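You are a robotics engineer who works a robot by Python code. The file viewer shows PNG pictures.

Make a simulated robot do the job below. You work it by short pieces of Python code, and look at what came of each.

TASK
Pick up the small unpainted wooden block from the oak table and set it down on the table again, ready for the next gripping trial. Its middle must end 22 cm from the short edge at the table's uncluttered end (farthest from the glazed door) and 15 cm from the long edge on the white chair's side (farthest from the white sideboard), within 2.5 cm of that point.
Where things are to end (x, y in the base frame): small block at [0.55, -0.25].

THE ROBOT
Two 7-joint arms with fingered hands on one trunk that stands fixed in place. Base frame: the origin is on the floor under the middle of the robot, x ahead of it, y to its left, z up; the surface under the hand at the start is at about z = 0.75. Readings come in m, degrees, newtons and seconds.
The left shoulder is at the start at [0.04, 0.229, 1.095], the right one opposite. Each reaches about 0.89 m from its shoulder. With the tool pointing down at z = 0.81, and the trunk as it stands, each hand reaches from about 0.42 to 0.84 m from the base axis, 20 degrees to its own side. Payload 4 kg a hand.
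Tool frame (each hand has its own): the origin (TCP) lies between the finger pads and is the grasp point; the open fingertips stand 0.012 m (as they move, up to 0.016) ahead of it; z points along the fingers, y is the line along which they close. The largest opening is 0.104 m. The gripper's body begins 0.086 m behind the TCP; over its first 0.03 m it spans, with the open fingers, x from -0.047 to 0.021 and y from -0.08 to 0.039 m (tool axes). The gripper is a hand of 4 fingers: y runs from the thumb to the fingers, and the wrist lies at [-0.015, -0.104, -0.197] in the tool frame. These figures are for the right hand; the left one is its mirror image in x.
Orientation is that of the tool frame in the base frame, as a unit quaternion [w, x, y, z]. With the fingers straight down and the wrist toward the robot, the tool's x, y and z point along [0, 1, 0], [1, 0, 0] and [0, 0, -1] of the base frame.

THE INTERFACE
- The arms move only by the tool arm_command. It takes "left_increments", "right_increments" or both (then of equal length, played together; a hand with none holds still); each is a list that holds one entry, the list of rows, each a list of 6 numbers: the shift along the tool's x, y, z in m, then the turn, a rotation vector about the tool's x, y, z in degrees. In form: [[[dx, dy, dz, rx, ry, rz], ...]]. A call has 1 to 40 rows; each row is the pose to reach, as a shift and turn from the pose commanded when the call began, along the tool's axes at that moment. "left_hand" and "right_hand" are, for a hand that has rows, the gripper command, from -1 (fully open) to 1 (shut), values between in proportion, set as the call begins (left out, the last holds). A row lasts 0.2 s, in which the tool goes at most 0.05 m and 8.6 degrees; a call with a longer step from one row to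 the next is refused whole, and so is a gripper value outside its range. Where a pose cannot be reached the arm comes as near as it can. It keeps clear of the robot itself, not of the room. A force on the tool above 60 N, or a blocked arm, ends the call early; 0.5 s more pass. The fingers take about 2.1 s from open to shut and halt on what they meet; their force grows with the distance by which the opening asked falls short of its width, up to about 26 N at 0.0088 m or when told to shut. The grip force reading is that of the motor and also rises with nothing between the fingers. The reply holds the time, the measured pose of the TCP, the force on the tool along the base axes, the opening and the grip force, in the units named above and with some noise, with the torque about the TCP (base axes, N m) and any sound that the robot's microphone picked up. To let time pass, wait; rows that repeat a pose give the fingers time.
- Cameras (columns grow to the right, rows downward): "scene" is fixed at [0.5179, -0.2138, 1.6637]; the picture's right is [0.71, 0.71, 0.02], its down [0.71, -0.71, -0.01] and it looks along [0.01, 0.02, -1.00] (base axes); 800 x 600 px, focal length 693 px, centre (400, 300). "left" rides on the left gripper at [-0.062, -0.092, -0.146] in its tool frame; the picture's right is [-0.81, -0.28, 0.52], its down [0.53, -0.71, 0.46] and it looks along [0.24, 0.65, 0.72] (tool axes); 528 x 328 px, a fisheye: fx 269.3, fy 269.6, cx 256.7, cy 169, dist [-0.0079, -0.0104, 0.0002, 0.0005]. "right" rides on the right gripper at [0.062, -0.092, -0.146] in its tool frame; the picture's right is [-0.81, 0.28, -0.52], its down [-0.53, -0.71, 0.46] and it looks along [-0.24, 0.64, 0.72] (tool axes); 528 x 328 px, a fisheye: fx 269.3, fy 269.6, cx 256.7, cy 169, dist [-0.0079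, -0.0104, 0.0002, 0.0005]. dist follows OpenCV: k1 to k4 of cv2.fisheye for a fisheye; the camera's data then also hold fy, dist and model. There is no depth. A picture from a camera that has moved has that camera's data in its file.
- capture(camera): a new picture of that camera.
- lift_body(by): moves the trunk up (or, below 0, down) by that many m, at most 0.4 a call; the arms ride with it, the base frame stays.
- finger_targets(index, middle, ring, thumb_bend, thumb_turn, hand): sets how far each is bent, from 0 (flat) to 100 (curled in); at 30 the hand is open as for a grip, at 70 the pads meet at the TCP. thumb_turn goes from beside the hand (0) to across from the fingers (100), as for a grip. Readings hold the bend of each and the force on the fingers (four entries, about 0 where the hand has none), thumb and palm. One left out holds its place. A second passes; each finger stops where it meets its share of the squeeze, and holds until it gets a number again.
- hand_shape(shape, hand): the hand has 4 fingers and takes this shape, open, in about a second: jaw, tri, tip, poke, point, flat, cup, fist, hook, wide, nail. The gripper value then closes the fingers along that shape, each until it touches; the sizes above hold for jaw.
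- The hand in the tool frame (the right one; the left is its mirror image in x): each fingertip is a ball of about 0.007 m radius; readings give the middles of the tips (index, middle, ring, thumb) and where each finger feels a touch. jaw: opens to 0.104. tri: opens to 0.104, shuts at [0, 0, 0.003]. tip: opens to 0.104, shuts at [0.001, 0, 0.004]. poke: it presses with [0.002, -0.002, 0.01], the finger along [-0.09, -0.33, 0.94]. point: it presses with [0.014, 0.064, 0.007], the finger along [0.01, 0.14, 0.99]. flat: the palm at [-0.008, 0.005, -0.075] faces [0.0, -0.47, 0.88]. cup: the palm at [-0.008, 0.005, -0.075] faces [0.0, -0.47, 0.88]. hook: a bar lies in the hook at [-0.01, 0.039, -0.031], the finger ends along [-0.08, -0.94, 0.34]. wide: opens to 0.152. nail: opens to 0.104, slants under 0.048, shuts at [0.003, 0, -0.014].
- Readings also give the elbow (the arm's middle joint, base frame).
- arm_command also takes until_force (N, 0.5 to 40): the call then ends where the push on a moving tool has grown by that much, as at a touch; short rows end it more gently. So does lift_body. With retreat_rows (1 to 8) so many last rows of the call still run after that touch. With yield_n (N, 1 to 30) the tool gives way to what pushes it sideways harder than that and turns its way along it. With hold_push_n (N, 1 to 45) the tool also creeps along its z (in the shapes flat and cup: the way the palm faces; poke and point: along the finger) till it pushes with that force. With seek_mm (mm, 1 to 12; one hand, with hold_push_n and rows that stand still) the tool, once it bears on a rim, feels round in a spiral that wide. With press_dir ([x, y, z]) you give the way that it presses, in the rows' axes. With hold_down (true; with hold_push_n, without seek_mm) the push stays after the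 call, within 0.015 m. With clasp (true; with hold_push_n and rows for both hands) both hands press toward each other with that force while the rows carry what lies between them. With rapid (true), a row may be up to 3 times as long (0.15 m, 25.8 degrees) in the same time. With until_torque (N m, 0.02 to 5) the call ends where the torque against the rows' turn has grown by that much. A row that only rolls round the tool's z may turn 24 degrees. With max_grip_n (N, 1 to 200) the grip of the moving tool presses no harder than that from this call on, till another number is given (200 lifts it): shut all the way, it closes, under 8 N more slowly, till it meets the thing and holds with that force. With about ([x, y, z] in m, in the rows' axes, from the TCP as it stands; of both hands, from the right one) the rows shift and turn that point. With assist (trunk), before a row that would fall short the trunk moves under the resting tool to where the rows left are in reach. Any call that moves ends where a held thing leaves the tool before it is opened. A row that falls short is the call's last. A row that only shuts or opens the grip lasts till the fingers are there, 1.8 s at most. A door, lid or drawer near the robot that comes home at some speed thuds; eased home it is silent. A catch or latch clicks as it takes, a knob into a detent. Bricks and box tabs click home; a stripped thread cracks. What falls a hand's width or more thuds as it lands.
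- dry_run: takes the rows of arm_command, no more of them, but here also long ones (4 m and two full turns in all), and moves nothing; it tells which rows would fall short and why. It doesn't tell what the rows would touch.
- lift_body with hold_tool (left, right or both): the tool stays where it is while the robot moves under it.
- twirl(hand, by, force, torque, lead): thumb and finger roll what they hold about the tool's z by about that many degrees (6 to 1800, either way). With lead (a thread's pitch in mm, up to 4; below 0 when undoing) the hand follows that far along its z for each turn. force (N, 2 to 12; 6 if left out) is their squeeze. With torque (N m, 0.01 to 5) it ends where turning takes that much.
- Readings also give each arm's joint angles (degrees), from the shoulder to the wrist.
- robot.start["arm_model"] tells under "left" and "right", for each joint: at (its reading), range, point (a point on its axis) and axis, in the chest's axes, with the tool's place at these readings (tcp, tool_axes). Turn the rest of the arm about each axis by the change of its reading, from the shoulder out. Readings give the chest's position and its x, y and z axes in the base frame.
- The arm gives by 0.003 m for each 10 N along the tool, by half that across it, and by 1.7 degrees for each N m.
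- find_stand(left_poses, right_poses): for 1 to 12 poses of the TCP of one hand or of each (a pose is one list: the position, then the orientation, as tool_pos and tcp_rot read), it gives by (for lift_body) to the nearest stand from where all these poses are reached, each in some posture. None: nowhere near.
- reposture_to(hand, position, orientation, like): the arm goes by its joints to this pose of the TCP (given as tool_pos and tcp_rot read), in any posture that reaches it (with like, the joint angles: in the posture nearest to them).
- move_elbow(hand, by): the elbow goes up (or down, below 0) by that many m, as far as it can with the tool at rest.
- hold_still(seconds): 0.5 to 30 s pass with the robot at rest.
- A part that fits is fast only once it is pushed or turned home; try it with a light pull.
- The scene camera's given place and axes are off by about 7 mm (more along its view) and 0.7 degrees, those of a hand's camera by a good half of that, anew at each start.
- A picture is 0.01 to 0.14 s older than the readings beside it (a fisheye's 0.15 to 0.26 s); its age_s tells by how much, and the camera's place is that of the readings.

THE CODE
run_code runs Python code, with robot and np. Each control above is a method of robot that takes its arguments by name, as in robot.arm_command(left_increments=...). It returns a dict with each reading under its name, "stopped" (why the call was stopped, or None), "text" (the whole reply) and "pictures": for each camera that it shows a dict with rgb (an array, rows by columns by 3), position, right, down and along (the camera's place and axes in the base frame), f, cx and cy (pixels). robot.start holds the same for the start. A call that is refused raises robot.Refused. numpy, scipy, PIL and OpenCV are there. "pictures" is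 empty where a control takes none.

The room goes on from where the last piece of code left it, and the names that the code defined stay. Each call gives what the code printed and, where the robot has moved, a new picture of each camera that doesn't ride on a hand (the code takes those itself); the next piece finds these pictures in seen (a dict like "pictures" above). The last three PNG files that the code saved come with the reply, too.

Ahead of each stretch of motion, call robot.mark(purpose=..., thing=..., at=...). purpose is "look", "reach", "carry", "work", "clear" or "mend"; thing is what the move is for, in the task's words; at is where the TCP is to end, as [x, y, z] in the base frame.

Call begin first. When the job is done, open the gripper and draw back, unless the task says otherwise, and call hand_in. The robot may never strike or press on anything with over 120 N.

Request:
begin()

```text
The code runs in /workdir/runs/start0.
t: 0.0
left_tool_pos: [0.591, 0.0365, 1.0381]
left_tcp_rot: [0.0, 0.706, 0.708, 0.0]
left_wrist_force: [-0.1, 0.9, -0.4]
left_ft_torque: [0.03, 0.03, -0.04]
left_gripper_width: 0.1038
left_finger_force: 0.1
left_shape: jaw
left_bend: [30.0, 30.0, 30.0, 30.0, 97.0]
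left_finger forces: [0.0, 0.1, 0.1, 0.1, 0.1, 0.0]
left_fingertips: [[-0.0067, 0.058, 0.003], [0.0107, 0.0591, 0.0038], [0.0283, 0.0599, -0.0004], [0.0002, -0.0592, 0.0017]]
left_joint angles: [91.1, 20.5, -66.3, 95.8, 56.4, -100.8, 64.8]
left_elbow: [0.3753, 0.3239, 1.1127]
right_tool_pos: [0.4667, -0.4455, 1.0446]
right_tcp_rot: [0.0, 0.705, 0.709, 0.0]
right_wrist_force: [-0.6, 0.4, 0.3]
right_ft_torque: [0.02, -0.01, -0.02]
right_gripper_width: 0.1036
right_finger_force: 0.0
right_shape: jaw
right_bend: [30.0, 30.0, 30.0, 30.0, 97.0]
right_finger forces: [0.0, 0.0, 0.1, 0.1, 0.0, 0.0]
right_fingertips: [[0.0062, 0.0589, 0.0018], [-0.0107, 0.0589, 0.0032], [-0.0276, 0.0589, -0.0003], [0.0005, -0.0585, 0.0025]]
right_joint angles: [12.6, 106.0, 2.6, 113.4, 95.1, -63.0, 25.8]
right_elbow: [0.0503, -0.5566, 1.1961]
trunk travel left (down, up): [-0.3, 0.207]
chest position: [0.0161, 0.0009, 1.0947]
chest axes: [[0.9999, 0.0, -0.0135], [0.0, 1.0, 0.0], [0.0135, 0.0, 0.9999]]
at 0 s; pictures: scene
```

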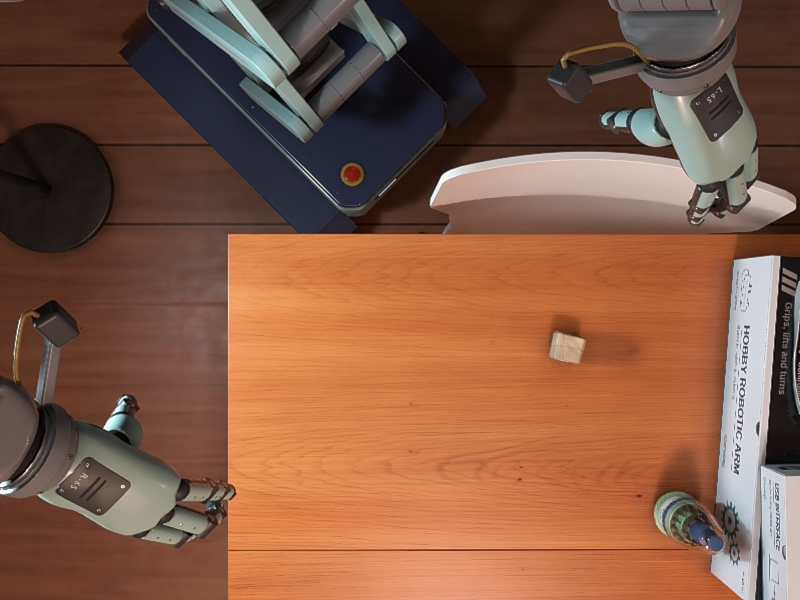

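```python
from PIL import Image
import cv2
print(robot.start.keys())
p=robot.start['pictures']['scene']
print({k:v for k,v in p.items() if k!='rgb'})
s=robot.capture(camera='scene'); print(s.keys()); 
S=s['pictures']['scene']
Image.fromarray(S['rgb'][300:390,520:620]).resize((1000,900),Image.BICUBIC).save('crop.png')
for c in ['left','right']:
    r=robot.capture(camera=c)['pictures'][c]
    print({k:v for k,v in r.items() if k!='rgb'})
    Image.fromarray(r['rgb']).resize((1056,656),Image.BICUBIC).save(c+'.png')
    globals()['P0'+c]=r
print(robot.start['arm_model'])
```

```text
dict_keys(['stopped', 'text', 't', 'left_tool_pos', 'left_tcp_rot', 'left_wrist_force', 'left_ft_torque', 'left_gripper_width', 'left_finger_force', 'left_shape', 'left_bend', 'left_finger forces', 'left_fingertips', 'left_joint angles', 'left_elbow', 'right_tool_pos', 'right_tcp_rot', 'right_wrist_force', 'right_ft_torque', 'right_gripper_width', 'right_finger_force', 'right_shape', 'right_bend', 'right_finger forces', 'right_fingertips', 'right_joint angles', 'right_elbow', 'trunk travel left (down, up)', 'chest position', 'chest axes', 'pictures', 'arm_model'])
{'position': array([ 0.5179, -0.2138,  1.6637]), 'right': array([0.707 , 0.707 , 0.0167]), 'down': array([ 0.7072, -0.707 , -0.0062]), 'along': array([ 0.0074,  0.0162, -0.9998]), 'f': 693.0, 'cx': 400.0, 'cy': 300.0, 'age_s': 0.051}
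dict_keys(['stopped', 'text', 'taken', 'pictures'])
{'position': array([ 0.4986, -0.0265,  1.1837]), 'right': array([-0.275 , -0.8109, -0.5165]), 'down': array([-0.7148,  0.5318, -0.4542]), 'along': array([ 0.643 ,  0.2443, -0.7258]), 'f': 269.3, 'cx': 256.7, 'cy': 169.0, 'fy': 269.6, 'dist': array([-0.0079, -0.0104,  0.0002,  0.0005]), 'model': 'fisheye', 'age_s': 0.252}
{'position': array([ 0.3739, -0.3861,  1.192 ]), 'right': array([ 0.2799, -0.8094,  0.5163]), 'down': array([-0.7105, -0.5363, -0.4555]), 'along': array([ 0.6457, -0.2393, -0.7252]), 'f': 269.3, 'cx': 256.7, 'cy': 169.0, 'fy': 269.6, 'dist': array([-0.0079, -0.0104,  0.0002,  0.0005]), 'model': 'fisheye', 'age_s': 0.209}
{'left': {'at': [91.09, 20.51, -66.31, 95.83, 56.44, -100.84, 64.82], 'range': [[-66.0, 170.0], [-23.0, 147.0], [-147.0, 147.0], [2.0, 144.0], [-164.0, 164.0], [-115.0, 115.0], [-172.0, 172.0]], 'point': [[0.0252, 0.158, 0.0007], [0.0252, 0.2289, 0.0007], [0.122, 0.2651, 0.0038], [0.3571, 0.3235, 0.0237], [0.4076, 0.2418, 0.067], [0.4529, 0.0511, 0.1543], [0.4871, 0.0511, 0.1112]], 'axis': [[0.0, -1.0, 0.0], [-0.0326, 0.0, 0.9995], [-0.9361, -0.3503, -0.0305], [0.1705, -0.3763, -0.9107], [-0.2109, 0.8888, -0.4068], [-0.7079, -0.4259, -0.5635], [-0.6224, -0.0011, 0.7827]], 'slides': [False, False, False, False, False, False, False], 'tcp': [0.5625, 0.0363, -0.0402], 'tool_axes': [[-0.0011, 1.0, 0.0006], [0.9997, 0.0011, 0.0261], [0.0261, 0.0006, -0.9997]]}, 'right': {'at': [12.58, 106.02, 2.61, 113.43, 95.1, -62.98, 25.84], 'range': [[-66.0, 170.0], [-23.0, 147.0], [-147.0, 147.0], [2.0, 144.0], [-164.0, 164.0], [-115.0, 115.0], [-172.0, 172.0]], 'point': [[0.0252, -0.1579, 0.0007], [0.0252, -0.2289, 0.0007], [0.0186, -0.3282, 0.0285], [0.0325, -0.5596, 0.1016], [0.134, -0.5466, 0.1269],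 [0.3288, -0.4621, 0.1578], [0.363, -0.4619, 0.1148]], 'axis': [[0.0, -1.0, 0.0], [-0.973, 0.0, -0.231], [-0.0638, -0.9611, 0.2686], [-0.266, 0.2758, 0.9237], [0.9079, 0.3936, 0.144], [0.3463, -0.898, 0.2716], [0.6228, 0.0036, -0.7823]], 'slides': [False, False, False, False, False, False, False], 'tcp': [0.4384, -0.4465, -0.0366], 'tool_axes': [[-0.0059, 1.0, -0.0001], [0.9996, 0.0059, 0.0266], [0.0266, 0.0, -0.9996]]}}
at 0 s; pictures: crop.png, left.png, right.png
```

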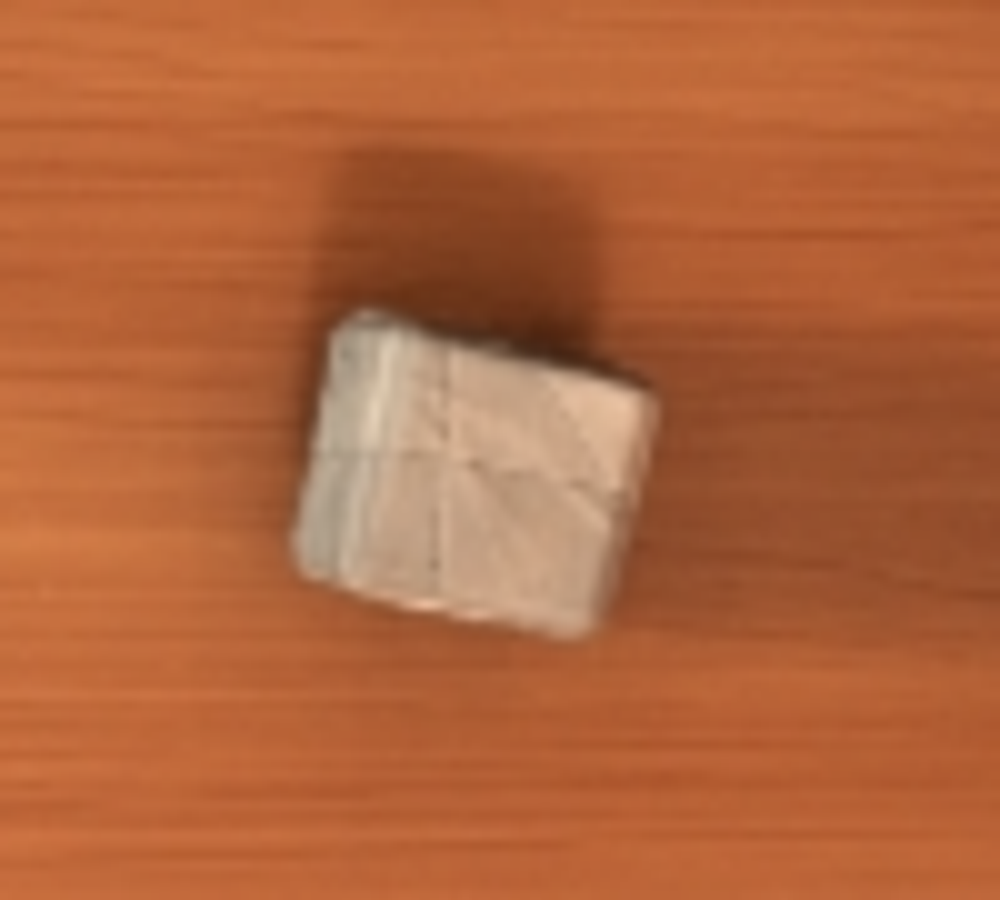

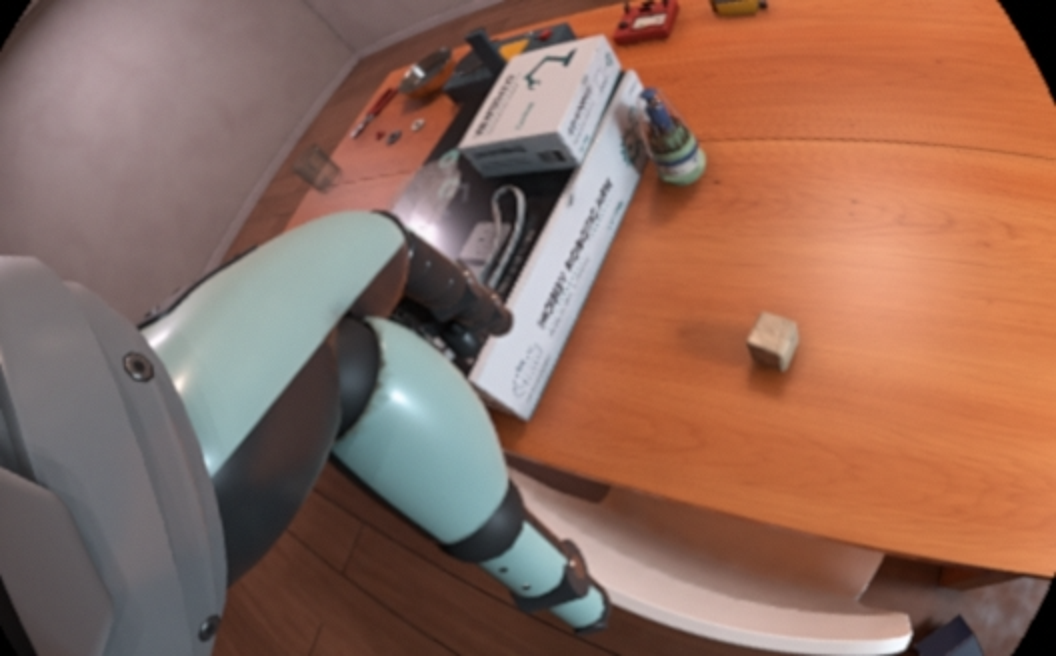

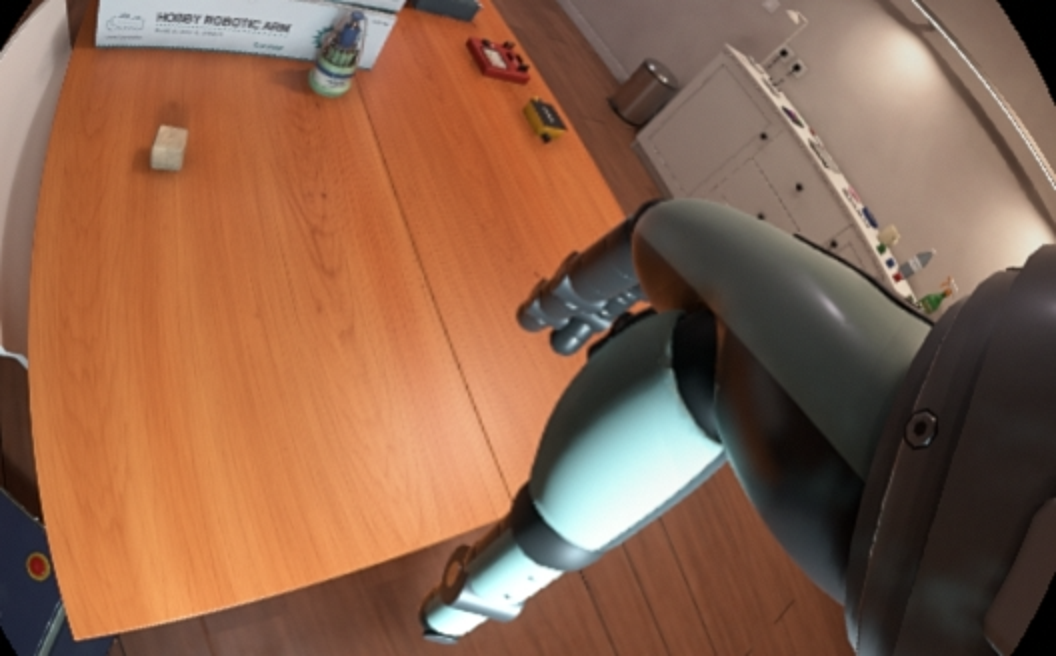

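```python
def ray(P,u,v):
    if P.get('model')=='fisheye':
        K=np.array([[P['f'],0,P['cx']],[0,P['fy'],P['cy']],[0,0,1.]])
        x,y=cv2.fisheye.undistortPoints(np.array([[[u,v]]],float),K,np.array(P['dist'],float))[0,0]
    else:
        x,y=(u-P['cx'])/P['f'],(v-P['cy'])/P['f']
    d=x*P['right']+y*P['down']+P['along']; return d/np.linalg.norm(d)
def onz(P,u,v,z):
    d=ray(P,u,v); return P['position']+d*(z-P['position'][2])/d[2]
def proj(P,X):
    d=np.array(X)-P['position']; c=np.array([d@P['right'],d@P['down'],d@P['along']])
    if P.get('model')=='fisheye':
        r=np.hypot(c[0],c[1]); th=np.arctan2(r,c[2]); k=P['dist']
        td=th*(1+k[0]*th**2+k[1]*th**4+k[2]*th**6+k[3]*th**8)
        return np.array([P['cx']+P['f']*td*c[0]/r,P['cy']+P['fy']*td*c[1]/r])
    return np.array([P['cx']+P['f']*c[0]/c[2],P['cy']+P['f']*c[1]/c[2]])
def tri(obs):
    A=np.zeros((3,3));b=np.zeros(3)
    for P,u,v in obs:
        d=ray(P,u,v);M=np.eye(3)-np.outer(d,d);A+=M;b+=M@P['position']
    X=np.linalg.solve(A,b)
    return X,[np.round(proj(P,X)-[u,v],1) for P,u,v in obs]
print('block',tri([(S,567,347),(P0left,386.5,170.5),(P0right,84.3,74)]))
print('corner',tri([(S,228,234),(P0right,37.5,319.5)]))
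print('corner z.75',onz(S,228,234,.75),onz(P0right,37.5,319.5,.75))
print('box corner',tri([(S,734,259),(P0left,263,209),(P0right,48,22)]))
for z in (.75,.77,.79): print(z,onz(S,567,347,z),onz(P0left,386.5,170.5,z),onz(P0right,84.3,74,z))
Image.fromarray(P0left['rgb'][145:195,360:410]).resize((1000,1000),Image.BICUBIC).save('left.png')
Image.fromarray(P0right['rgb'][50:100,60:110]).resize((1000,1000),Image.BICUBIC).save('right.png')
```

```text
block (array([ 0.71319026, -0.09465254,  0.76327767]), [array([-8. , -1.4]), array([-5.1, -0.7]), array([ 1.1, -0.6])])
corner (array([ 0.28892764, -0.2995567 ,  0.71854804]), [array([-3.3, -4.2]), array([ 2.2, -3. ])])
corner z.75 [ 0.30350938 -0.29752602  0.75      ] [ 0.28790574 -0.30411894  0.75      ]
box corner (array([0.79514506, 0.14888791, 0.74546492]), [array([-6.9,  0.1]), array([-5.1, -1. ]), array([0.6, 0.8])])
0.75 [ 0.72494328 -0.08665538  0.75      ] [ 0.71312253 -0.10369345  0.75      ] [ 0.72049031 -0.08510948  0.75      ]
0.77 [ 0.72041131 -0.08943846  0.77      ] [ 0.70322986 -0.10013369  0.77      ] [ 0.70480749 -0.09872896  0.77      ]
0.79 [ 0.71587933 -0.09222153  0.79      ] [ 0.69333719 -0.09657393  0.79      ] [ 0.68912467 -0.11234844  0.79      ]
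at 0 s; pictures: left.png, right.png
```

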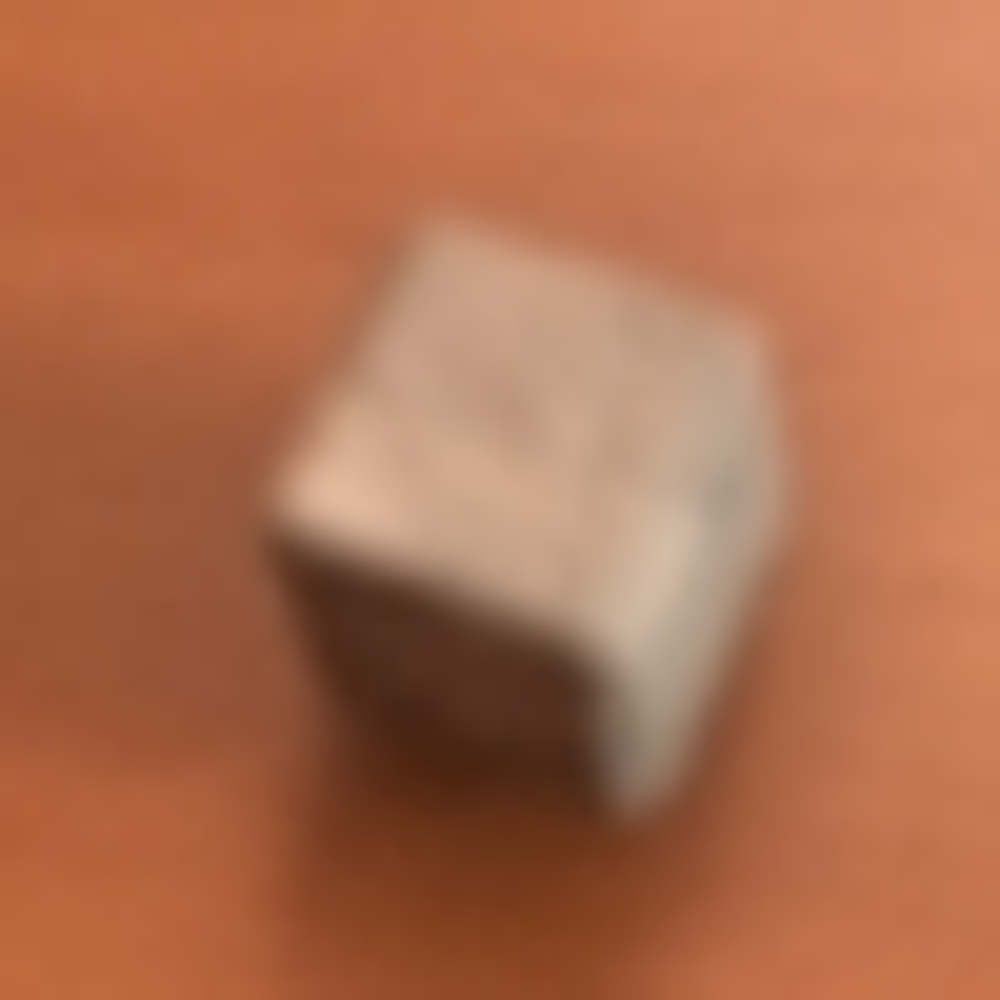

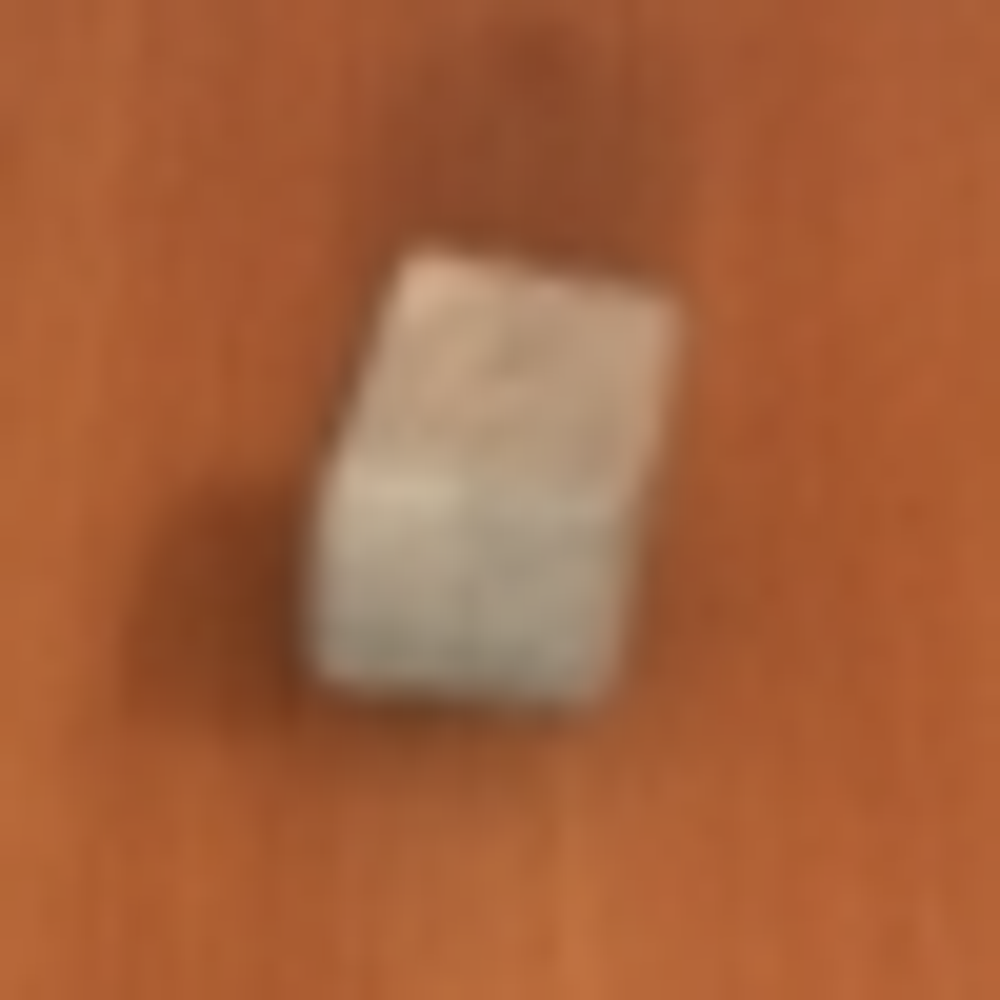

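```python
from scipy.optimize import least_squares
from scipy.spatial.transform import Rotation as Rot
def pert(P,q):
    R=Rot.from_rotvec(q[3:]).as_matrix(); Q=dict(P); Q['position']=P['position']+q[:3]
    for k in('right','down','along'): Q[k]=R@P[k]
    return Q
def cube(c):
    x,y,zt,a,b,h,yaw=c
    e1=np.array([np.cos(yaw),np.sin(yaw),0]);e2=np.array([np.sin(yaw),-np.cos(yaw),0]);C=np.array([x,y,zt])
    d={}
    for n,(i,j) in dict(TL=(-1,-1),TR=(1,-1),BR=(1,1),BL=(-1,1)).items():
        d[n]=C+i*a/2*e1+j*b/2*e2+[0,0,h]; d[n+'0']=C+i*a/2*e1+j*b/2*e2
    return d
cs=lambda u,v:(520+u/10-.5,300+v/10-.5); cl=lambda u,v:(360+u/20-.5,145+v/20-.5); cr=lambda u,v:(60+u/20-.5,50+v/20-.5)
obs=[(0,'TL',cs(392,320)),(0,'TR',cs(664,386)),(0,'BR',cs(598,645)),(0,'BL',cs(338,588)),(0,'TL0',cs(338,308)),(0,'BL0',cs(285,570)),
(1,'TL',cl(615,665)),(1,'TR',cl(262,520)),(1,'BR',cl(430,200)),(1,'BL',cl(765,315)),(1,'TL0',cl(635,840)),
(2,'TL',cr(325,470)),(2,'TR',cr(405,242)),(2,'BR',cr(690,292)),(2,'BL',cr(635,505)),(2,'TL0',cr(308,692)),(2,'BL0',cr(608,718))]
cams0=[S,P0left,P0right]
edge_obs=[(0,'L',(400,234)),(0,'L',(700,233)),(0,'S',(228,400)),(0,'S',(228,590)),(0,'L',(228,234)),(0,'S',(228,234)),(2,'L',(37.2,319.5)),(2,'S',(37.2,319.5))]
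def res(p):
    cams=[pert(cams0[i],p[7+6*i:13+6*i]) for i in range(3)]
    d=cube(p[:7]); r=[]
    for i,n,uv in obs: r+=list((proj(cams[i],d[n])-uv)/0.7)
    for i,s in enumerate([1,.55,.55]):
        r+=list(p[7+6*i:10+6*i]/(.005*s))+list(p[10+6*i:13+6*i]/(np.radians(.5)*s))
    cx,cy,ty=p[25:28]
    for i,n,uv in edge_obs:
        X=onz(cams[i],*uv,p[2])[:2]-[cx,cy]
        r.append((X@([np.sin(ty),-np.cos(ty)] if n=='L' else [np.cos(ty),np.sin(ty)]))/.0015)
    r.append((p[2]-.75)/.005)
    return np.array(r)
p0=np.r_[.71,-.09,.75,.036,.036,.036,np.radians(33),np.zeros(18),.29,-.3,np.pi/4]
o=least_squares(res,p0); p=o.x
print(np.round(p[:6],4),np.degrees(p[6]),o.cost, p[25:27],np.degrees(p[27]))
print(np.round(p[7:25].reshape(3,6),4))
print('sd',np.round(np.sqrt(np.diag(np.linalg.inv(o.jac.T@o.jac)))[:7],4))
ty=p[27];print('target',p[25:27]+.22*np.array([np.cos(ty),np.sin(ty)])+.15*np.array([np.sin(ty),-np.cos(ty)]))
def Rdown(yaw):
    a=np.radians(yaw); y=np.array([np.cos(a),np.sin(a),0]); z=np.array([0,0,-1.]); return np.column_stack([np.cross(y,z),y,z])
def q2R(q): return Rot.from_quat([q[1],q[2],q[3],q[0]]).as_matrix()
def row(p0,R0,p1,R1): return list(map(float,np.r_[R0.T@(np.array(p1)-p0),np.degrees(Rot.from_matrix(R0.T@R1).as_rotvec())]))
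st=robot.start
pr=np.array(st['right_tool_pos']);Rr=q2R(st['right_tcp_rot'])
rows=[row(pr,Rr,[.66,-.14,.88],Rdown(33)),row(pr,Rr,[.707,-.094,.83],Rdown(33)),row(pr,Rr,[.707,-.094,.77],Rdown(33)),row(pr,Rr,[.63,-.17,.83],Rdown(33)),row(pr,Rr,[.55,-.25,.77],Rdown(33)),row(pr,Rr,[.55,-.25,.9],Rdown(33))]
print(robot.dry_run(right_increments=[rows])['text'])
```

```text
[ 0.7067 -0.0995  0.7513  0.034   0.0343  0.0326] 31.83363039684389 5.875515380352664 [ 0.28911108 -0.30539439] 44.919069771281535
[[-0.0035 -0.0019 -0.0002 -0.0071  0.0111 -0.0038]
 [ 0.0005  0.0011  0.0009  0.0004 -0.0013  0.0011]
 [ 0.0006 -0.0005 -0.0012 -0.0016  0.     -0.0001]]
sd [0.0033 0.0026 0.0039 0.0007 0.0006 0.0015 0.0127]
target [ 0.55081024 -0.25626652]
right hand would fall short: row 1, 2, 3, 4 (row 1: joint 1, 2 at its end (1 is at the shoulder); short by 0.023 m and 2.0 degrees; another posture of the arm reaches the last pose; with assist the robot looks for a place from which the rows are in reach)
right fingertips at the last pose, as now bent (base frame): [[0.595, -0.214, 0.899], [0.605, -0.228, 0.898], [0.614, -0.242, 0.902], [0.5, -0.283, 0.899]]
at 0 s; pictures: scene
```

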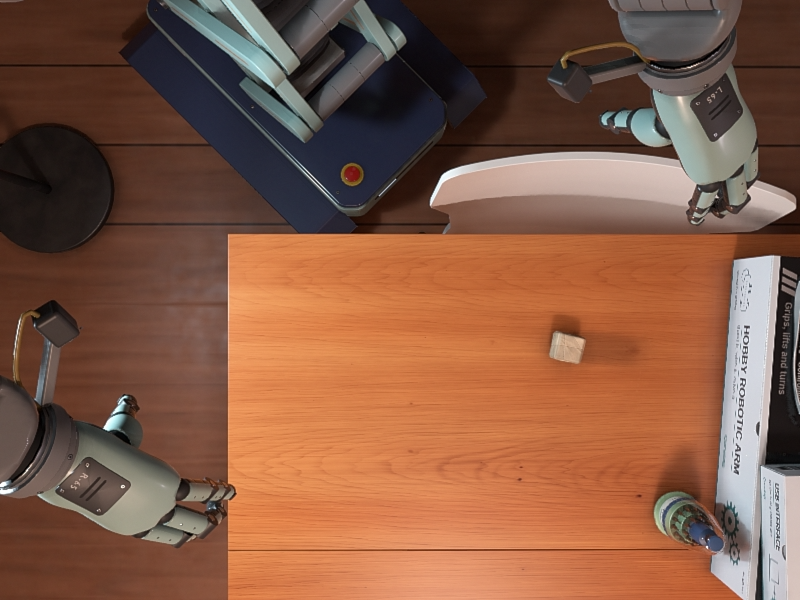

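```python
B=np.array([.707,-.0995,.768]);T=np.array([.55,-.253,.768])
pl=np.array(st['left_tool_pos']);Rl=q2R(st['left_tcp_rot'])
def test(hand,poses,**k):
    p0,R0=(pl,Rl) if hand=='left' else (pr,Rr)
    rows=[row(p0,R0,*x) for x in poses]
    print(hand,robot.dry_run(**{hand+'_increments':[rows]},**k)['text'].split('\n')[0])
up=lambda h:np.array([0,0,h])
for yaw in (32,-58):
  for hand in('right','left'):
    R=Rdown(yaw)
    print(yaw,end=' ');test(hand,[(B+up(.08),R),(B,R),(B+up(.05),R),(T+up(.05),R),(T,R),(T+up(.12),R)])
def R2q(R):
    q=Rot.from_matrix(R).as_quat(); return [float(q[3]),*map(float,q[:3])]
for hand,yaw in(('right',32),('left',-58),('left',32)):
    print(hand,yaw,robot.find_stand(**{hand+'_poses':[list(map(float,X))+R2q(Rdown(yaw)) for X in (B+up(.08),B,T,T+up(.12))]})['text'])
# chair height
print(tri([(pert(S,p[7:13]),432,204),(P0left,455,322)]))
print(tri([(pert(S,p[7:13]),443,174),(P0left,452,325)]))
```

```text
32 right right hand would fall short: row 1, 2, 3, 4 (row 1: joint 1, 2 at its end (1 is at the shoulder); short by 0.097 m and 6.0 degrees; another posture of the arm reaches the last pose; with assist the robot looks for a place from which the rows are in reach)
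32 left left hand would fall short: row 1, 2, 3, 4, 5, 6 (row 1: joint 2 at its end (1 is at the shoulder); short by 0.021 m and 3.0 degrees; no clear posture reaches the last pose from here; it does with the tool turned by [-25.0, -16.0, 0.0] degrees about the base axes; with assist the robot looks for a place from which the rows are in reach)
-58 right right hand would fall short: row 1, 2, 3, 4, 5, 6 (row 1: joint 1, 2 at its end (1 is at the shoulder); short by 0.162 m and 20.0 degrees; another posture of the arm reaches the last pose; with assist the robot looks for a place from which the rows are in reach)
-58 left left hand would fall short: row 1, 2, 3 (row 1: the arm is stretched; short by 0.003 m and 1.0 degrees; another posture of the arm reaches the last pose; with assist the robot looks for a place from which the rows are in reach)
right 32 by: -0.1
left -58 by: None
left 32 by: None
(array([ 0.44001512, -0.08192906,  0.73580404]), [array([-3.7, -7.7]), array([-0.7, -7. ])])
(array([ 0.44123159, -0.06310141,  0.82501952]), [array([0.2, 0.3]), array([0.1, 0.4])])
at 0 s; pictures: scene
```

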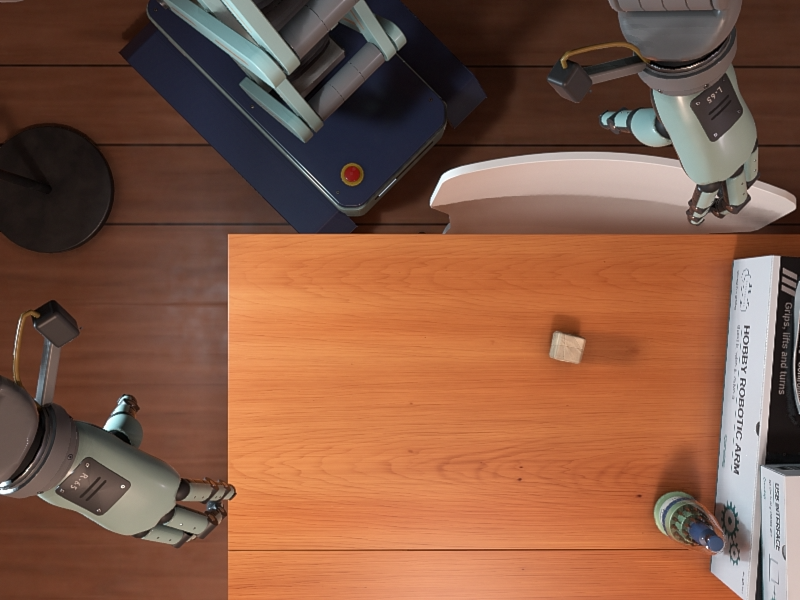

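```python
AM=st['arm_model']
def fk(hand,q,state=st):
    m=AM[hand]; R=np.eye(3); t=np.zeros(3); pts=[]
    for i in range(7):
        a=np.array(m['axis'][i]);a=a/np.linalg.norm(a);c=np.array(m['point'][i])
        pts.append(R@c+t)
        Ri=Rot.from_rotvec(a*np.radians(q[i]-m['at'][i])).as_matrix()
        t=R@(c-Ri@c)+t; R=R@Ri
    C=np.array(state['chest axes']).T; c0=np.array(state['chest position'])
    return c0+C@(R@np.array(m['tcp'])+t), C@R@np.array(m['tool_axes']).T, np.array([c0+C@x for x in pts])
print(fk('right',AM['right']['at'])[:2])
off=pr-fk('right',AM['right']['at'])[0];print(off)
def ik(hand,X,R,q0,w=.0005):
    rg=np.array(AM[hand]['range'])
    def f(q):
        x,r,_=fk(hand,q); return np.r_[(x-X)*100,Rot.from_matrix(r@R.T).as_rotvec()*30,(q-q0)*w]
    o=least_squares(f,np.clip(q0,rg[:,0]+4,rg[:,1]-4),bounds=(rg[:,0]+3,rg[:,1]-3)); return o.x,np.linalg.norm(o.fun[:6])
rng=np.random.default_rng(0)
rg=np.array(AM['right']['range'])
for X in (B+up(.08),B,T):
    print(X)
    sols=[]
    for k in range(25):
        q,e=ik('right',X,Rdown(32),rng.uniform(rg[:,0],rg[:,1]))
        if e<.05: sols.append(q)
    for q in sorted(sols,key=lambda q:np.abs(q-AM['right']['at']).sum())[:8]: print(np.round(q),np.round(fk('right',q)[2][3],2))
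for X in (B+up(.12),B+up(.08),B,T,T+up(.12)):
    print(X,robot.find_stand(right_poses=[list(map(float,X))+R2q(Rdown(32))])['text'])
```

```text
(array([ 0.45396206, -0.4456    ,  1.05218526]), array([[-5.9007600e-03,  9.9985914e-01,  1.3102740e-02],
       [ 1.0000000e+00,  5.9000000e-03,  0.0000000e+00],
       [-2.0340000e-05,  1.3102740e-02, -9.9985914e-01]]))
[ 1.273794e-02  1.000000e-04 -7.585260e-03]
[ 0.707  -0.0995  0.848 ]
[ 68.  20. -54.  65.  57. -67.   2.] [ 0.36 -0.32  0.99]
[ 65.  17. -47.  65.  52. -70.  -0.] [ 0.35 -0.31  0.97]
[ 61.  14. -39.  65.  45. -74.  -3.] [ 0.35 -0.29  0.95]
[ 55.   2. -16.  65.  26. -82. -15.] [ 0.34 -0.23  0.92]
[ 54.  -4.  -5.  65.  17. -85. -22.] [ 0.34 -0.2   0.92]
[  55.    2.  -15.   65. -154.   83.  164.] [ 0.34 -0.23  0.92]
[  54.   -2.   -7.   65. -161.   84.  160.] [ 0.34 -0.21  0.92]
[  90.   25.  -99.   65.  -93.   45. -169.] [ 0.37 -0.34  1.09]
[ 0.707  -0.0995  0.768 ]
[ 73.  23. -81.  60.  72. -47.   7.] [ 0.36 -0.33  1.  ]
[  83.   22. -101.   60.   85.  -38.   10.] [ 0.37 -0.33  1.05]
[  86.   22. -108.   60.   90.  -35.   10.] [ 0.37 -0.33  1.06]
[  90.   20. -117.   60.   99.  -30.    9.] [ 0.37 -0.32  1.08]
[  49.   -2.   -8.   60. -161.   75.  157.] [ 0.32 -0.21  0.89]
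[  49.   -2.   -8.   60. -161.   75.  157.] [ 0.32 -0.21  0.89]
[  53.    9.  -30.   60. -143.   69.  169.] [ 0.33 -0.27  0.91]
[  53.    9.  -30.   60. -143.   69.  169.] [ 0.33 -0.27  0.91]
[ 0.55  -0.253  0.768]
[ 44.  55. -50. 104.  61. -58.   8.] [ 0.21 -0.5   0.95]
[ 27.  38. -20. 104.  51. -76.  -6.] [ 0.19 -0.43  0.86]
[ 25.  34. -15. 104.  48. -80.  -9.] [ 0.19 -0.41  0.84]
[ 23.  25.  -6. 104.  41. -87. -16.] [ 0.19 -0.37  0.82]
[ 61.  60. -74. 104.  65. -48.  14.] [ 0.22 -0.51  1.01]
[  25.    2.   14.  104.   22. -100.  -37.] [ 0.21 -0.25  0.8 ]
[  31.  -13.   29.  104.    6. -104.  -54.] [ 0.24 -0.17  0.82]
[112. -19. 144. 104. 119.  58.  51.] [ 0.36 -0.13  1.19]
[ 0.707  -0.0995  0.888 ] by: 0.0
[ 0.707  -0.0995  0.848 ] by: 0.0
[ 0.707  -0.0995  0.768 ] by: -0.1
[ 0.55  -0.253  0.768] by: 0.0
[ 0.55  -0.253  0.888] by: 0.0
at 0 s; pictures: scene
```

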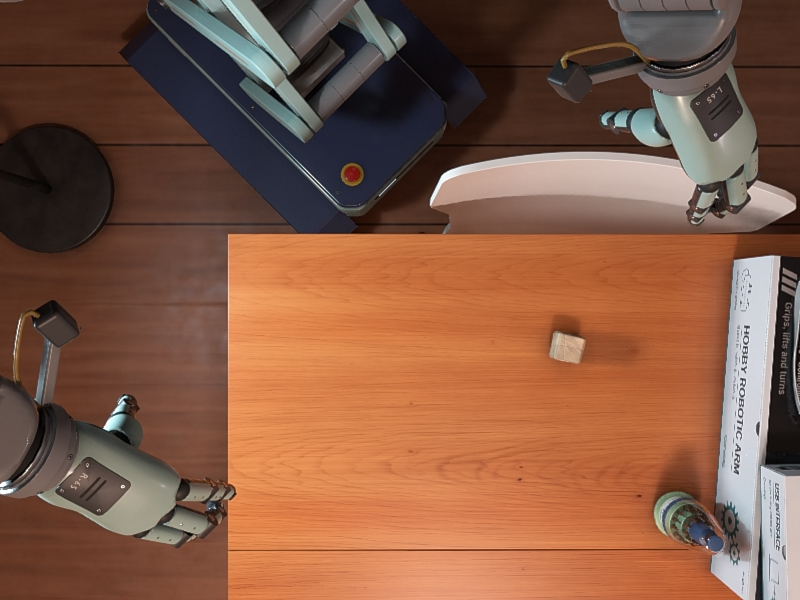

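```python
for z in (.80,.785,.775,.768,.76):
    X=np.r_[B[:2],z]
    print(z,robot.find_stand(right_poses=[list(map(float,X))+R2q(Rdown(32))])['text'])
    test('right',[(X,Rdown(32))])
print('paths')
test('right',[([.5,-.42,.88],Rdown(10)),(B+up(.08),Rdown(32)),(B,Rdown(32))])
test('right',[([.55,-.33,.87],Rdown(25)),(B+up(.08),Rdown(32)),(B,Rdown(32))])
test('right',[([.62,-.42,.95],Rdown(10)),(B+up(.08),Rdown(32)),(B,Rdown(32))])
test('left',[(B+up(.04),Rdown(-58)),(B,Rdown(-58))])
q0=np.array(AM['right']['at'])
qg,e=ik('right',B+up(.09)-off,Rdown(32),np.array([75,24,-75,65,70,-52,7.]));print(qg.round(),e)
for s in np.linspace(0,1,11):
    x,R,pts=fk('right',q0+(qg-q0)*s);print(round(s,1),(x+off).round(3),R[:,2].round(2),pts[3].round(2))
```

```text
0.8 by: -0.1
right right hand would fall short: row 1 (row 1: joint 1, 2 at its end (1 is at the shoulder); short by 0.116 m and 7.0 degrees; another posture of the arm reaches the last pose; with assist the robot looks for a place from which the rows are in reach)
0.785 by: -0.1
right right hand would fall short: row 1 (row 1: joint 1, 2 at its end (1 is at the shoulder); short by 0.124 m and 7.0 degrees; another posture of the arm reaches the last pose; with assist the robot looks for a place from which the rows are in reach)
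0.775 by: -0.1
right right hand would fall short: row 1 (row 1: joint 1, 2 at its end (1 is at the shoulder); short by 0.13 m and 8.0 degrees; another posture of the arm reaches the last pose; with assist the robot looks for a place from which the rows are in reach)
0.768 by: -0.1
right right hand would fall short: row 1 (row 1: joint 1, 2 at its end (1 is at the shoulder); short by 0.134 m and 9.0 degrees; another posture of the arm reaches the last pose; with assist the robot looks for a place from which the rows are in reach)
0.76 by: -0.1
right right hand would fall short: row 1 (row 1: joint 1, 2 at its end (1 is at the shoulder); short by 0.138 m and 9.0 degrees; another posture of the arm reaches the last pose; with assist the robot looks for a place from which the rows are in reach)
paths
right right hand would fall short: row 2, 3 (row 2: joint 1, 2 at its end (1 is at the shoulder); short by 0.103 m and 6.0 degrees; another posture of the arm reaches the last pose; with assist the robot looks for a place from which the rows are in reach)
right right hand would fall short: row 2, 3 (row 2: joint 1, 2 at its end (1 is at the shoulder); short by 0.104 m and 2.0 degrees; another posture of the arm reaches the last pose; with assist the robot looks for a place from which the rows are in reach)
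right right hand would fall short: row 2, 3 (row 2: joint 1, 2 at its end (1 is at the shoulder); short by 0.119 m and 7.0 degrees; another posture of the arm reaches the last pose; with assist the robot looks for a place from which the rows are in reach)
left left hand would fall short: row 1, 2 (row 1: the arm is stretched; short by 0.006 m and 1.0 degrees; the last pose is in reach with the trunk moved by -0.1 m; with assist the robot looks for a place from which the rows are in reach)
[ 79.  26. -75.  70.  70. -59.  11.] 9.636956074131393e-06
0.0 [ 0.467 -0.446  1.045] [ 0.01  0.   -1.  ] [ 0.05 -0.56  1.2 ]
0.1 [ 0.482 -0.469  1.014] [ 0.04  0.11 -0.99] [ 0.05 -0.57  1.15]
0.2 [ 0.502 -0.475  0.977] [ 0.04  0.2  -0.98] [ 0.07 -0.57  1.1 ]
0.3 [ 0.528 -0.463  0.939] [ 0.04  0.27 -0.96] [ 0.1  -0.57  1.06]
0.4 [ 0.558 -0.435  0.903] [ 0.02  0.33 -0.94] [ 0.13 -0.56  1.03]
0.5 [ 0.59  -0.391  0.874] [-0.01  0.35 -0.94] [ 0.17 -0.54  1.  ]
0.6 [ 0.621 -0.337  0.853] [-0.05  0.35 -0.94] [ 0.21 -0.51  0.99]
0.7 [ 0.649 -0.276  0.841] [-0.07  0.31 -0.95] [ 0.26 -0.48  0.99]
0.8 [ 0.672 -0.214  0.839] [-0.08  0.23 -0.97] [ 0.3  -0.44  1.  ]
0.9 [ 0.691 -0.154  0.845] [-0.06  0.13 -0.99] [ 0.33 -0.4   1.01]
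1.0 [ 0.707 -0.1    0.858] [ 0. -0. -1.] [ 0.36 -0.35  1.04]
at 0 s; pictures: scene
```

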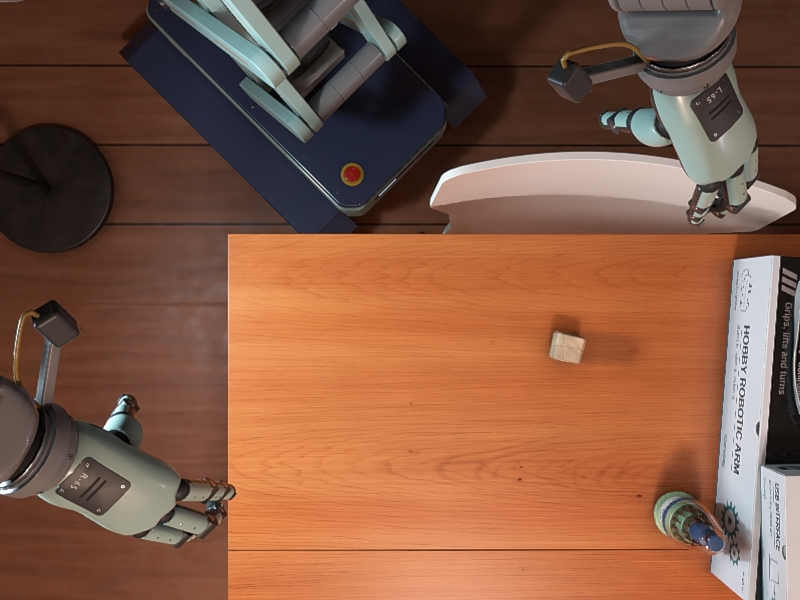

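```python
Rg=Rdown(32)
pre=[.707,-.0995,.86]
robot.mark(purpose='reach',thing='small wooden block',at=[.707,-.0995,.772])
r=robot.reposture_to(hand='right',position=pre,orientation=R2q(Rg),like=[float(x) for x in qg])
print(r['text'])
P1=robot.capture(camera='right')['pictures']['right']
def draw(P,d,name,sc=2):
    im=cv2.resize(P['rgb'],None,fx=sc,fy=sc,interpolation=cv2.INTER_CUBIC)
    for k,X in d.items():
        u,v=(proj(P,X)+.5)*sc; cv2.circle(im,(int(u),int(v)),2,(0,0,255),-1)
    Image.fromarray(im).save(name)
draw(P1,cube(p[:7]),'right.png')
print({k:proj(P1,X).round(1) for k,X in cube(p[:7]).items()})
```

```text
t: 4.1
left_tool_pos: [0.593, 0.0371, 1.0379]
left_tcp_rot: [-0.001, 0.706, 0.708, 0.0]
left_wrist_force: [-0.1, -0.5, 0.5]
left_ft_torque: [0.0, -0.04, 0.01]
left_gripper_width: 0.1038
left_finger_force: 0.1
left_shape: jaw
left_bend: [30.0, 30.0, 30.0, 30.0, 97.0]
left_finger forces: [0.0, 0.1, 0.1, 0.0, 0.1, 0.0]
left_fingertips: [[-0.0067, 0.058, 0.003], [0.0107, 0.0591, 0.0038], [0.0283, 0.0599, -0.0004], [0.0002, -0.0592, 0.0017]]
left_joint angles: [90.8, 20.7, -66.4, 96.1, 56.3, -100.7, 64.9]
left_elbow: [0.3701, 0.3232, 1.1144]
right_tool_pos: [0.7094, -0.1, 0.8573]
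right_tcp_rot: [0.002, 0.485, 0.875, -0.002]
right_wrist_force: [0.6, 0.3, -0.2]
right_ft_torque: [-0.01, -0.01, -0.01]
right_gripper_width: 0.1041
right_finger_force: 0.1
right_shape: jaw
right_bend: [30.0, 30.0, 30.0, 30.0, 97.0]
right_finger forces: [0.0, 0.1, 0.0, 0.0, 0.0, 0.1]
right_fingertips: [[0.0062, 0.0589, 0.0018], [-0.0107, 0.0589, 0.0032], [-0.0276, 0.0589, -0.0003], [0.0005, -0.0585, 0.0025]]
right_joint angles: [76.5, 25.2, -70.9, 69.2, 67.0, -60.7, 9.9]
right_elbow: [0.357, -0.3511, 1.0319]
trunk travel left (down, up): [-0.3, 0.207]
chest position: [0.0158, 0.0001, 1.0959]
chest axes: [[0.9999, -0.0001, -0.0141], [0.0001, 1.0, 0.0], [0.0141, 0.0, 0.9999]]
{'TL': array([189.9, 252. ]), 'TL0': array([179.7, 258.3]), 'TR': array([204.5, 220.2]), 'TR0': array([193.1, 229.6]), 'BR': array([235.7, 238. ]), 'BR0': array([221.5, 245.6]), 'BL': array([223.6, 269.8]), 'BL0': array([210. , 274.2])}
at 4 s; pictures: scene, right.png
```

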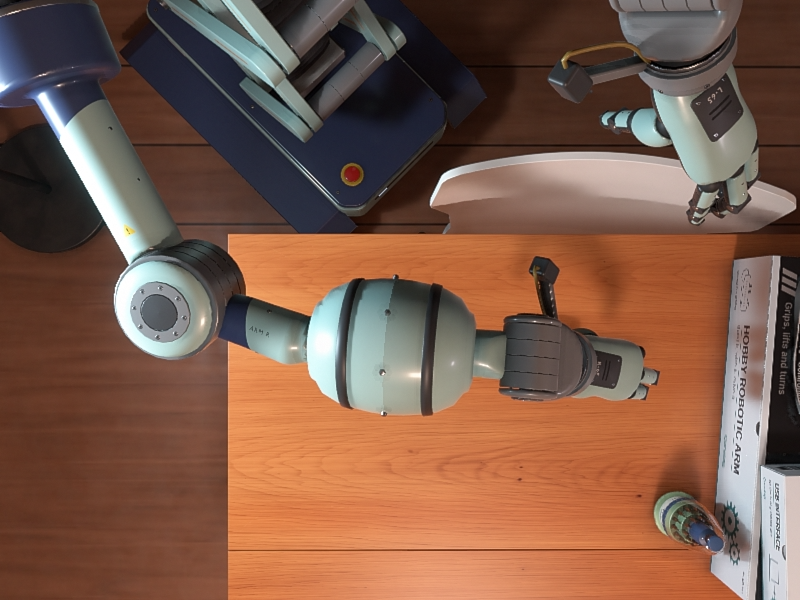

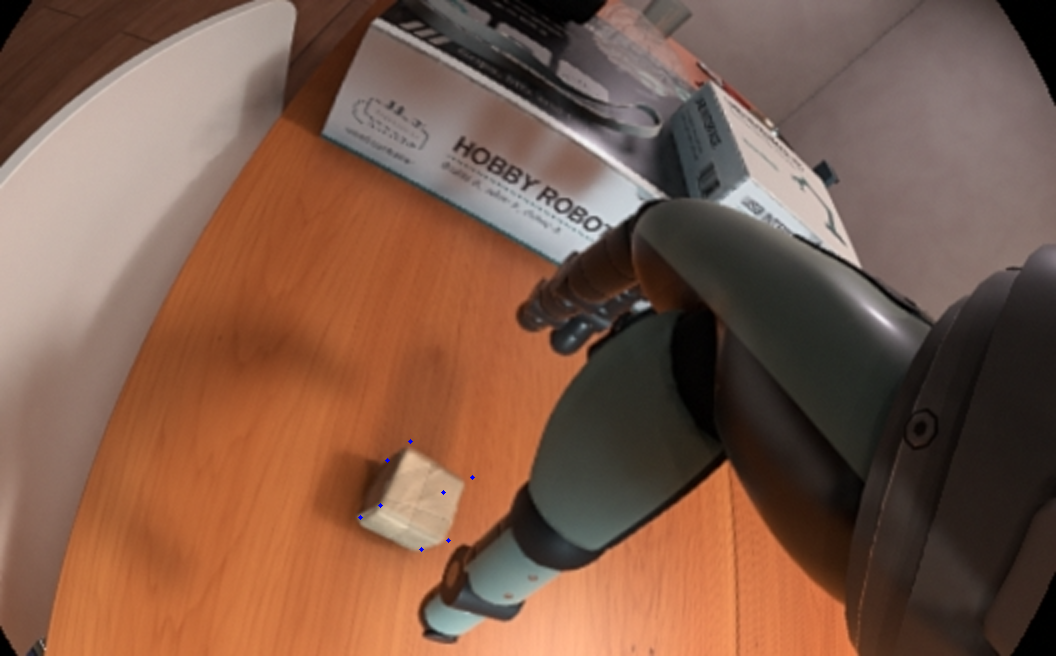

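```python
cmd=[np.array(pre),Rg]
def go(pts,R=None,dry=False,**k):
    R=cmd[1] if R is None else R
    rows=[row(cmd[0],cmd[1],x,R) for x in pts]
    if dry: return robot.dry_run(right_increments=[rows])['text']
    r=robot.arm_command(right_increments=[rows],**k)
    if r['stopped'] is None: cmd[0]=np.array(pts[-1],float);cmd[1]=R
    return r
def show(r):
    print({k:v for k,v in r.items() if k in('stopped','t') or (k.startswith('right') )})
def ease(a,b,n):
    s=np.arange(1,n+1)/n; s=s*s*(3-2*s); return [np.array(a)+(np.array(b)-a)*x for x in s]
G=np.array([.7055,-.0995,.7725])
t=go([G,G+up(.05),T+up(.05),T,T+up(.12)],dry=True);print(t)
if 'short' not in t.split('\n')[0] or 'no row' in t:
    r=go(ease(cmd[0],G,7),right_hand=-0.4);show(r)
    P2=robot.capture(camera='right')['pictures']['right'];draw(P2,cube(p[:7]),'right.png')
```

```text
every row is in reach
right fingertips at the last pose, as now bent (base frame): [[0.596, -0.217, 0.885], [0.606, -0.231, 0.884], [0.615, -0.246, 0.888], [0.5, -0.284, 0.886]]
{'stopped': None, 't': 6.6, 'right_tool_pos': [0.7052, -0.0987, 0.7734], 'right_tcp_rot': [0.001, 0.485, 0.875, -0.001], 'right_wrist_force': [0.0, 0.2, -0.9], 'right_ft_torque': [-0.03, 0.02, 0.01], 'right_gripper_width': 0.0722, 'right_finger_force': 0.0, 'right_shape': 'jaw', 'right_bend': [42.0, 42.0, 42.0, 42.0, 99.0], 'right_finger forces': [0.0, 0.1, 0.1, 0.0, 0.0, 0.0], 'right_fingertips': [[0.0062, 0.0428, 0.0039], [-0.011, 0.043, 0.0042], [-0.0266, 0.0442, 0.0003], [-0.0008, -0.0438, 0.0034]], 'right_joint angles': [68.8, 24.0, -71.7, 66.1, 62.8, -53.1, 8.7], 'right_elbow': [0.3484, -0.3428, 0.9882], "right joints allow a turn about the tool's z of": [100.0, -40.0]}
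at 7 s; pictures: scene, right.png
```

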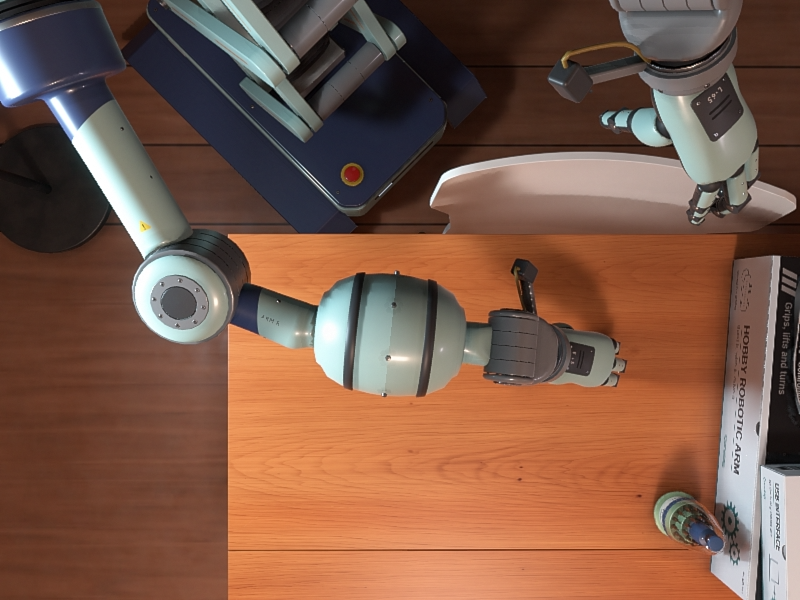

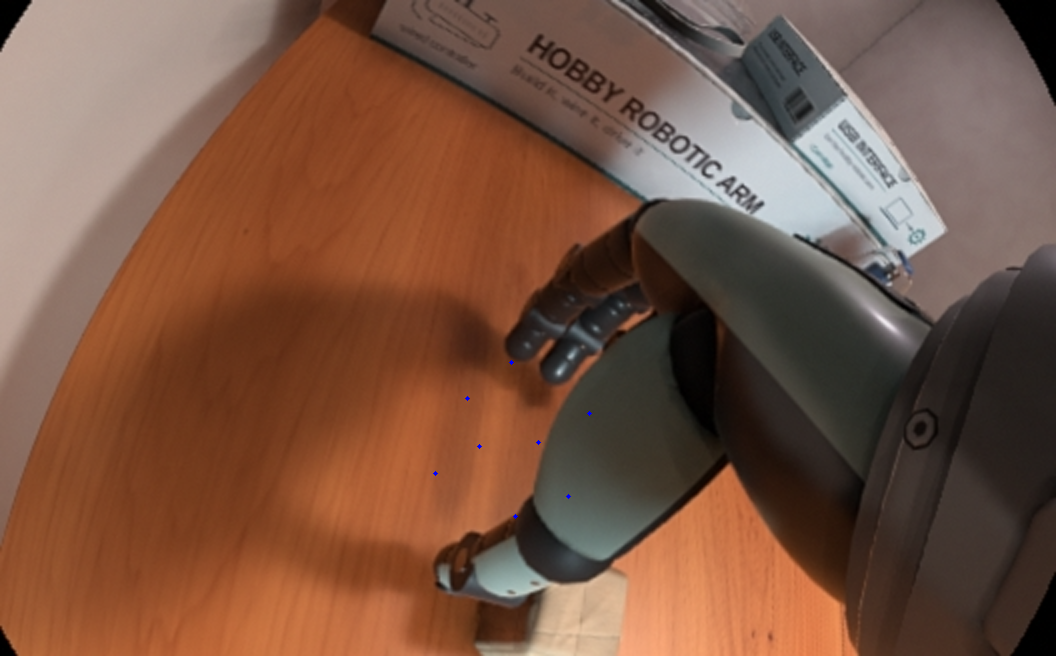

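```python
print(r['text'])
P3=robot.capture(camera='right')['pictures']['right'];PL=robot.capture(camera='left')['pictures']['left']
draw(P3,{},'right.png');draw(PL,cube(p[:7]),'left.png')
print(P3['position'],onz(P3,288,310,.785))
```

```text
t: 6.6
left_tool_pos: [0.5928, 0.0372, 1.0382]
left_tcp_rot: [-0.001, 0.706, 0.708, 0.0]
left_wrist_force: [0.2, -0.1, 0.7]
left_ft_torque: [0.01, -0.03, 0.01]
left_gripper_width: 0.1038
left_finger_force: 0.1
left_shape: jaw
left_bend: [30.0, 30.0, 30.0, 30.0, 97.0]
left_finger forces: [0.1, 0.0, 0.0, 0.1, 0.0, 0.1]
left_fingertips: [[-0.0067, 0.058, 0.003], [0.0107, 0.0591, 0.0038], [0.0283, 0.0599, -0.0004], [0.0002, -0.0592, 0.0017]]
left_joint angles: [90.8, 20.7, -66.4, 96.1, 56.3, -100.7, 64.9]
left_elbow: [0.3701, 0.3232, 1.1144]
right_tool_pos: [0.7052, -0.0987, 0.7734]
right_tcp_rot: [0.001, 0.485, 0.875, -0.001]
right_wrist_force: [0.0, 0.2, -0.9]
right_ft_torque: [-0.03, 0.02, 0.01]
right_gripper_width: 0.0722
right_finger_force: 0.0
right_shape: jaw
right_bend: [42.0, 42.0, 42.0, 42.0, 99.0]
right_finger forces: [0.0, 0.1, 0.1, 0.0, 0.0, 0.0]
right_fingertips: [[0.0062, 0.0428, 0.0039], [-0.011, 0.043, 0.0042], [-0.0266, 0.0442, 0.0003], [-0.0008, -0.0438, 0.0034]]
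right_joint angles: [68.8, 24.0, -71.7, 66.1, 62.8, -53.1, 8.7]
right_elbow: [0.3484, -0.3428, 0.9882]
right joints allow a turn about the tool's z of: [100.0, -40.0]
trunk travel left (down, up): [-0.3, 0.207]
chest position: [0.0155, 0.0001, 1.0959]
chest axes: [[0.9999, 0.0, -0.0138], [0.0, 1.0, 0.0], [0.0138, 0.0, 0.9999]]
[ 0.5931 -0.0939  0.9186] [ 0.67676746 -0.15501677  0.785     ]
at 7 s; pictures: right.png, left.png
```

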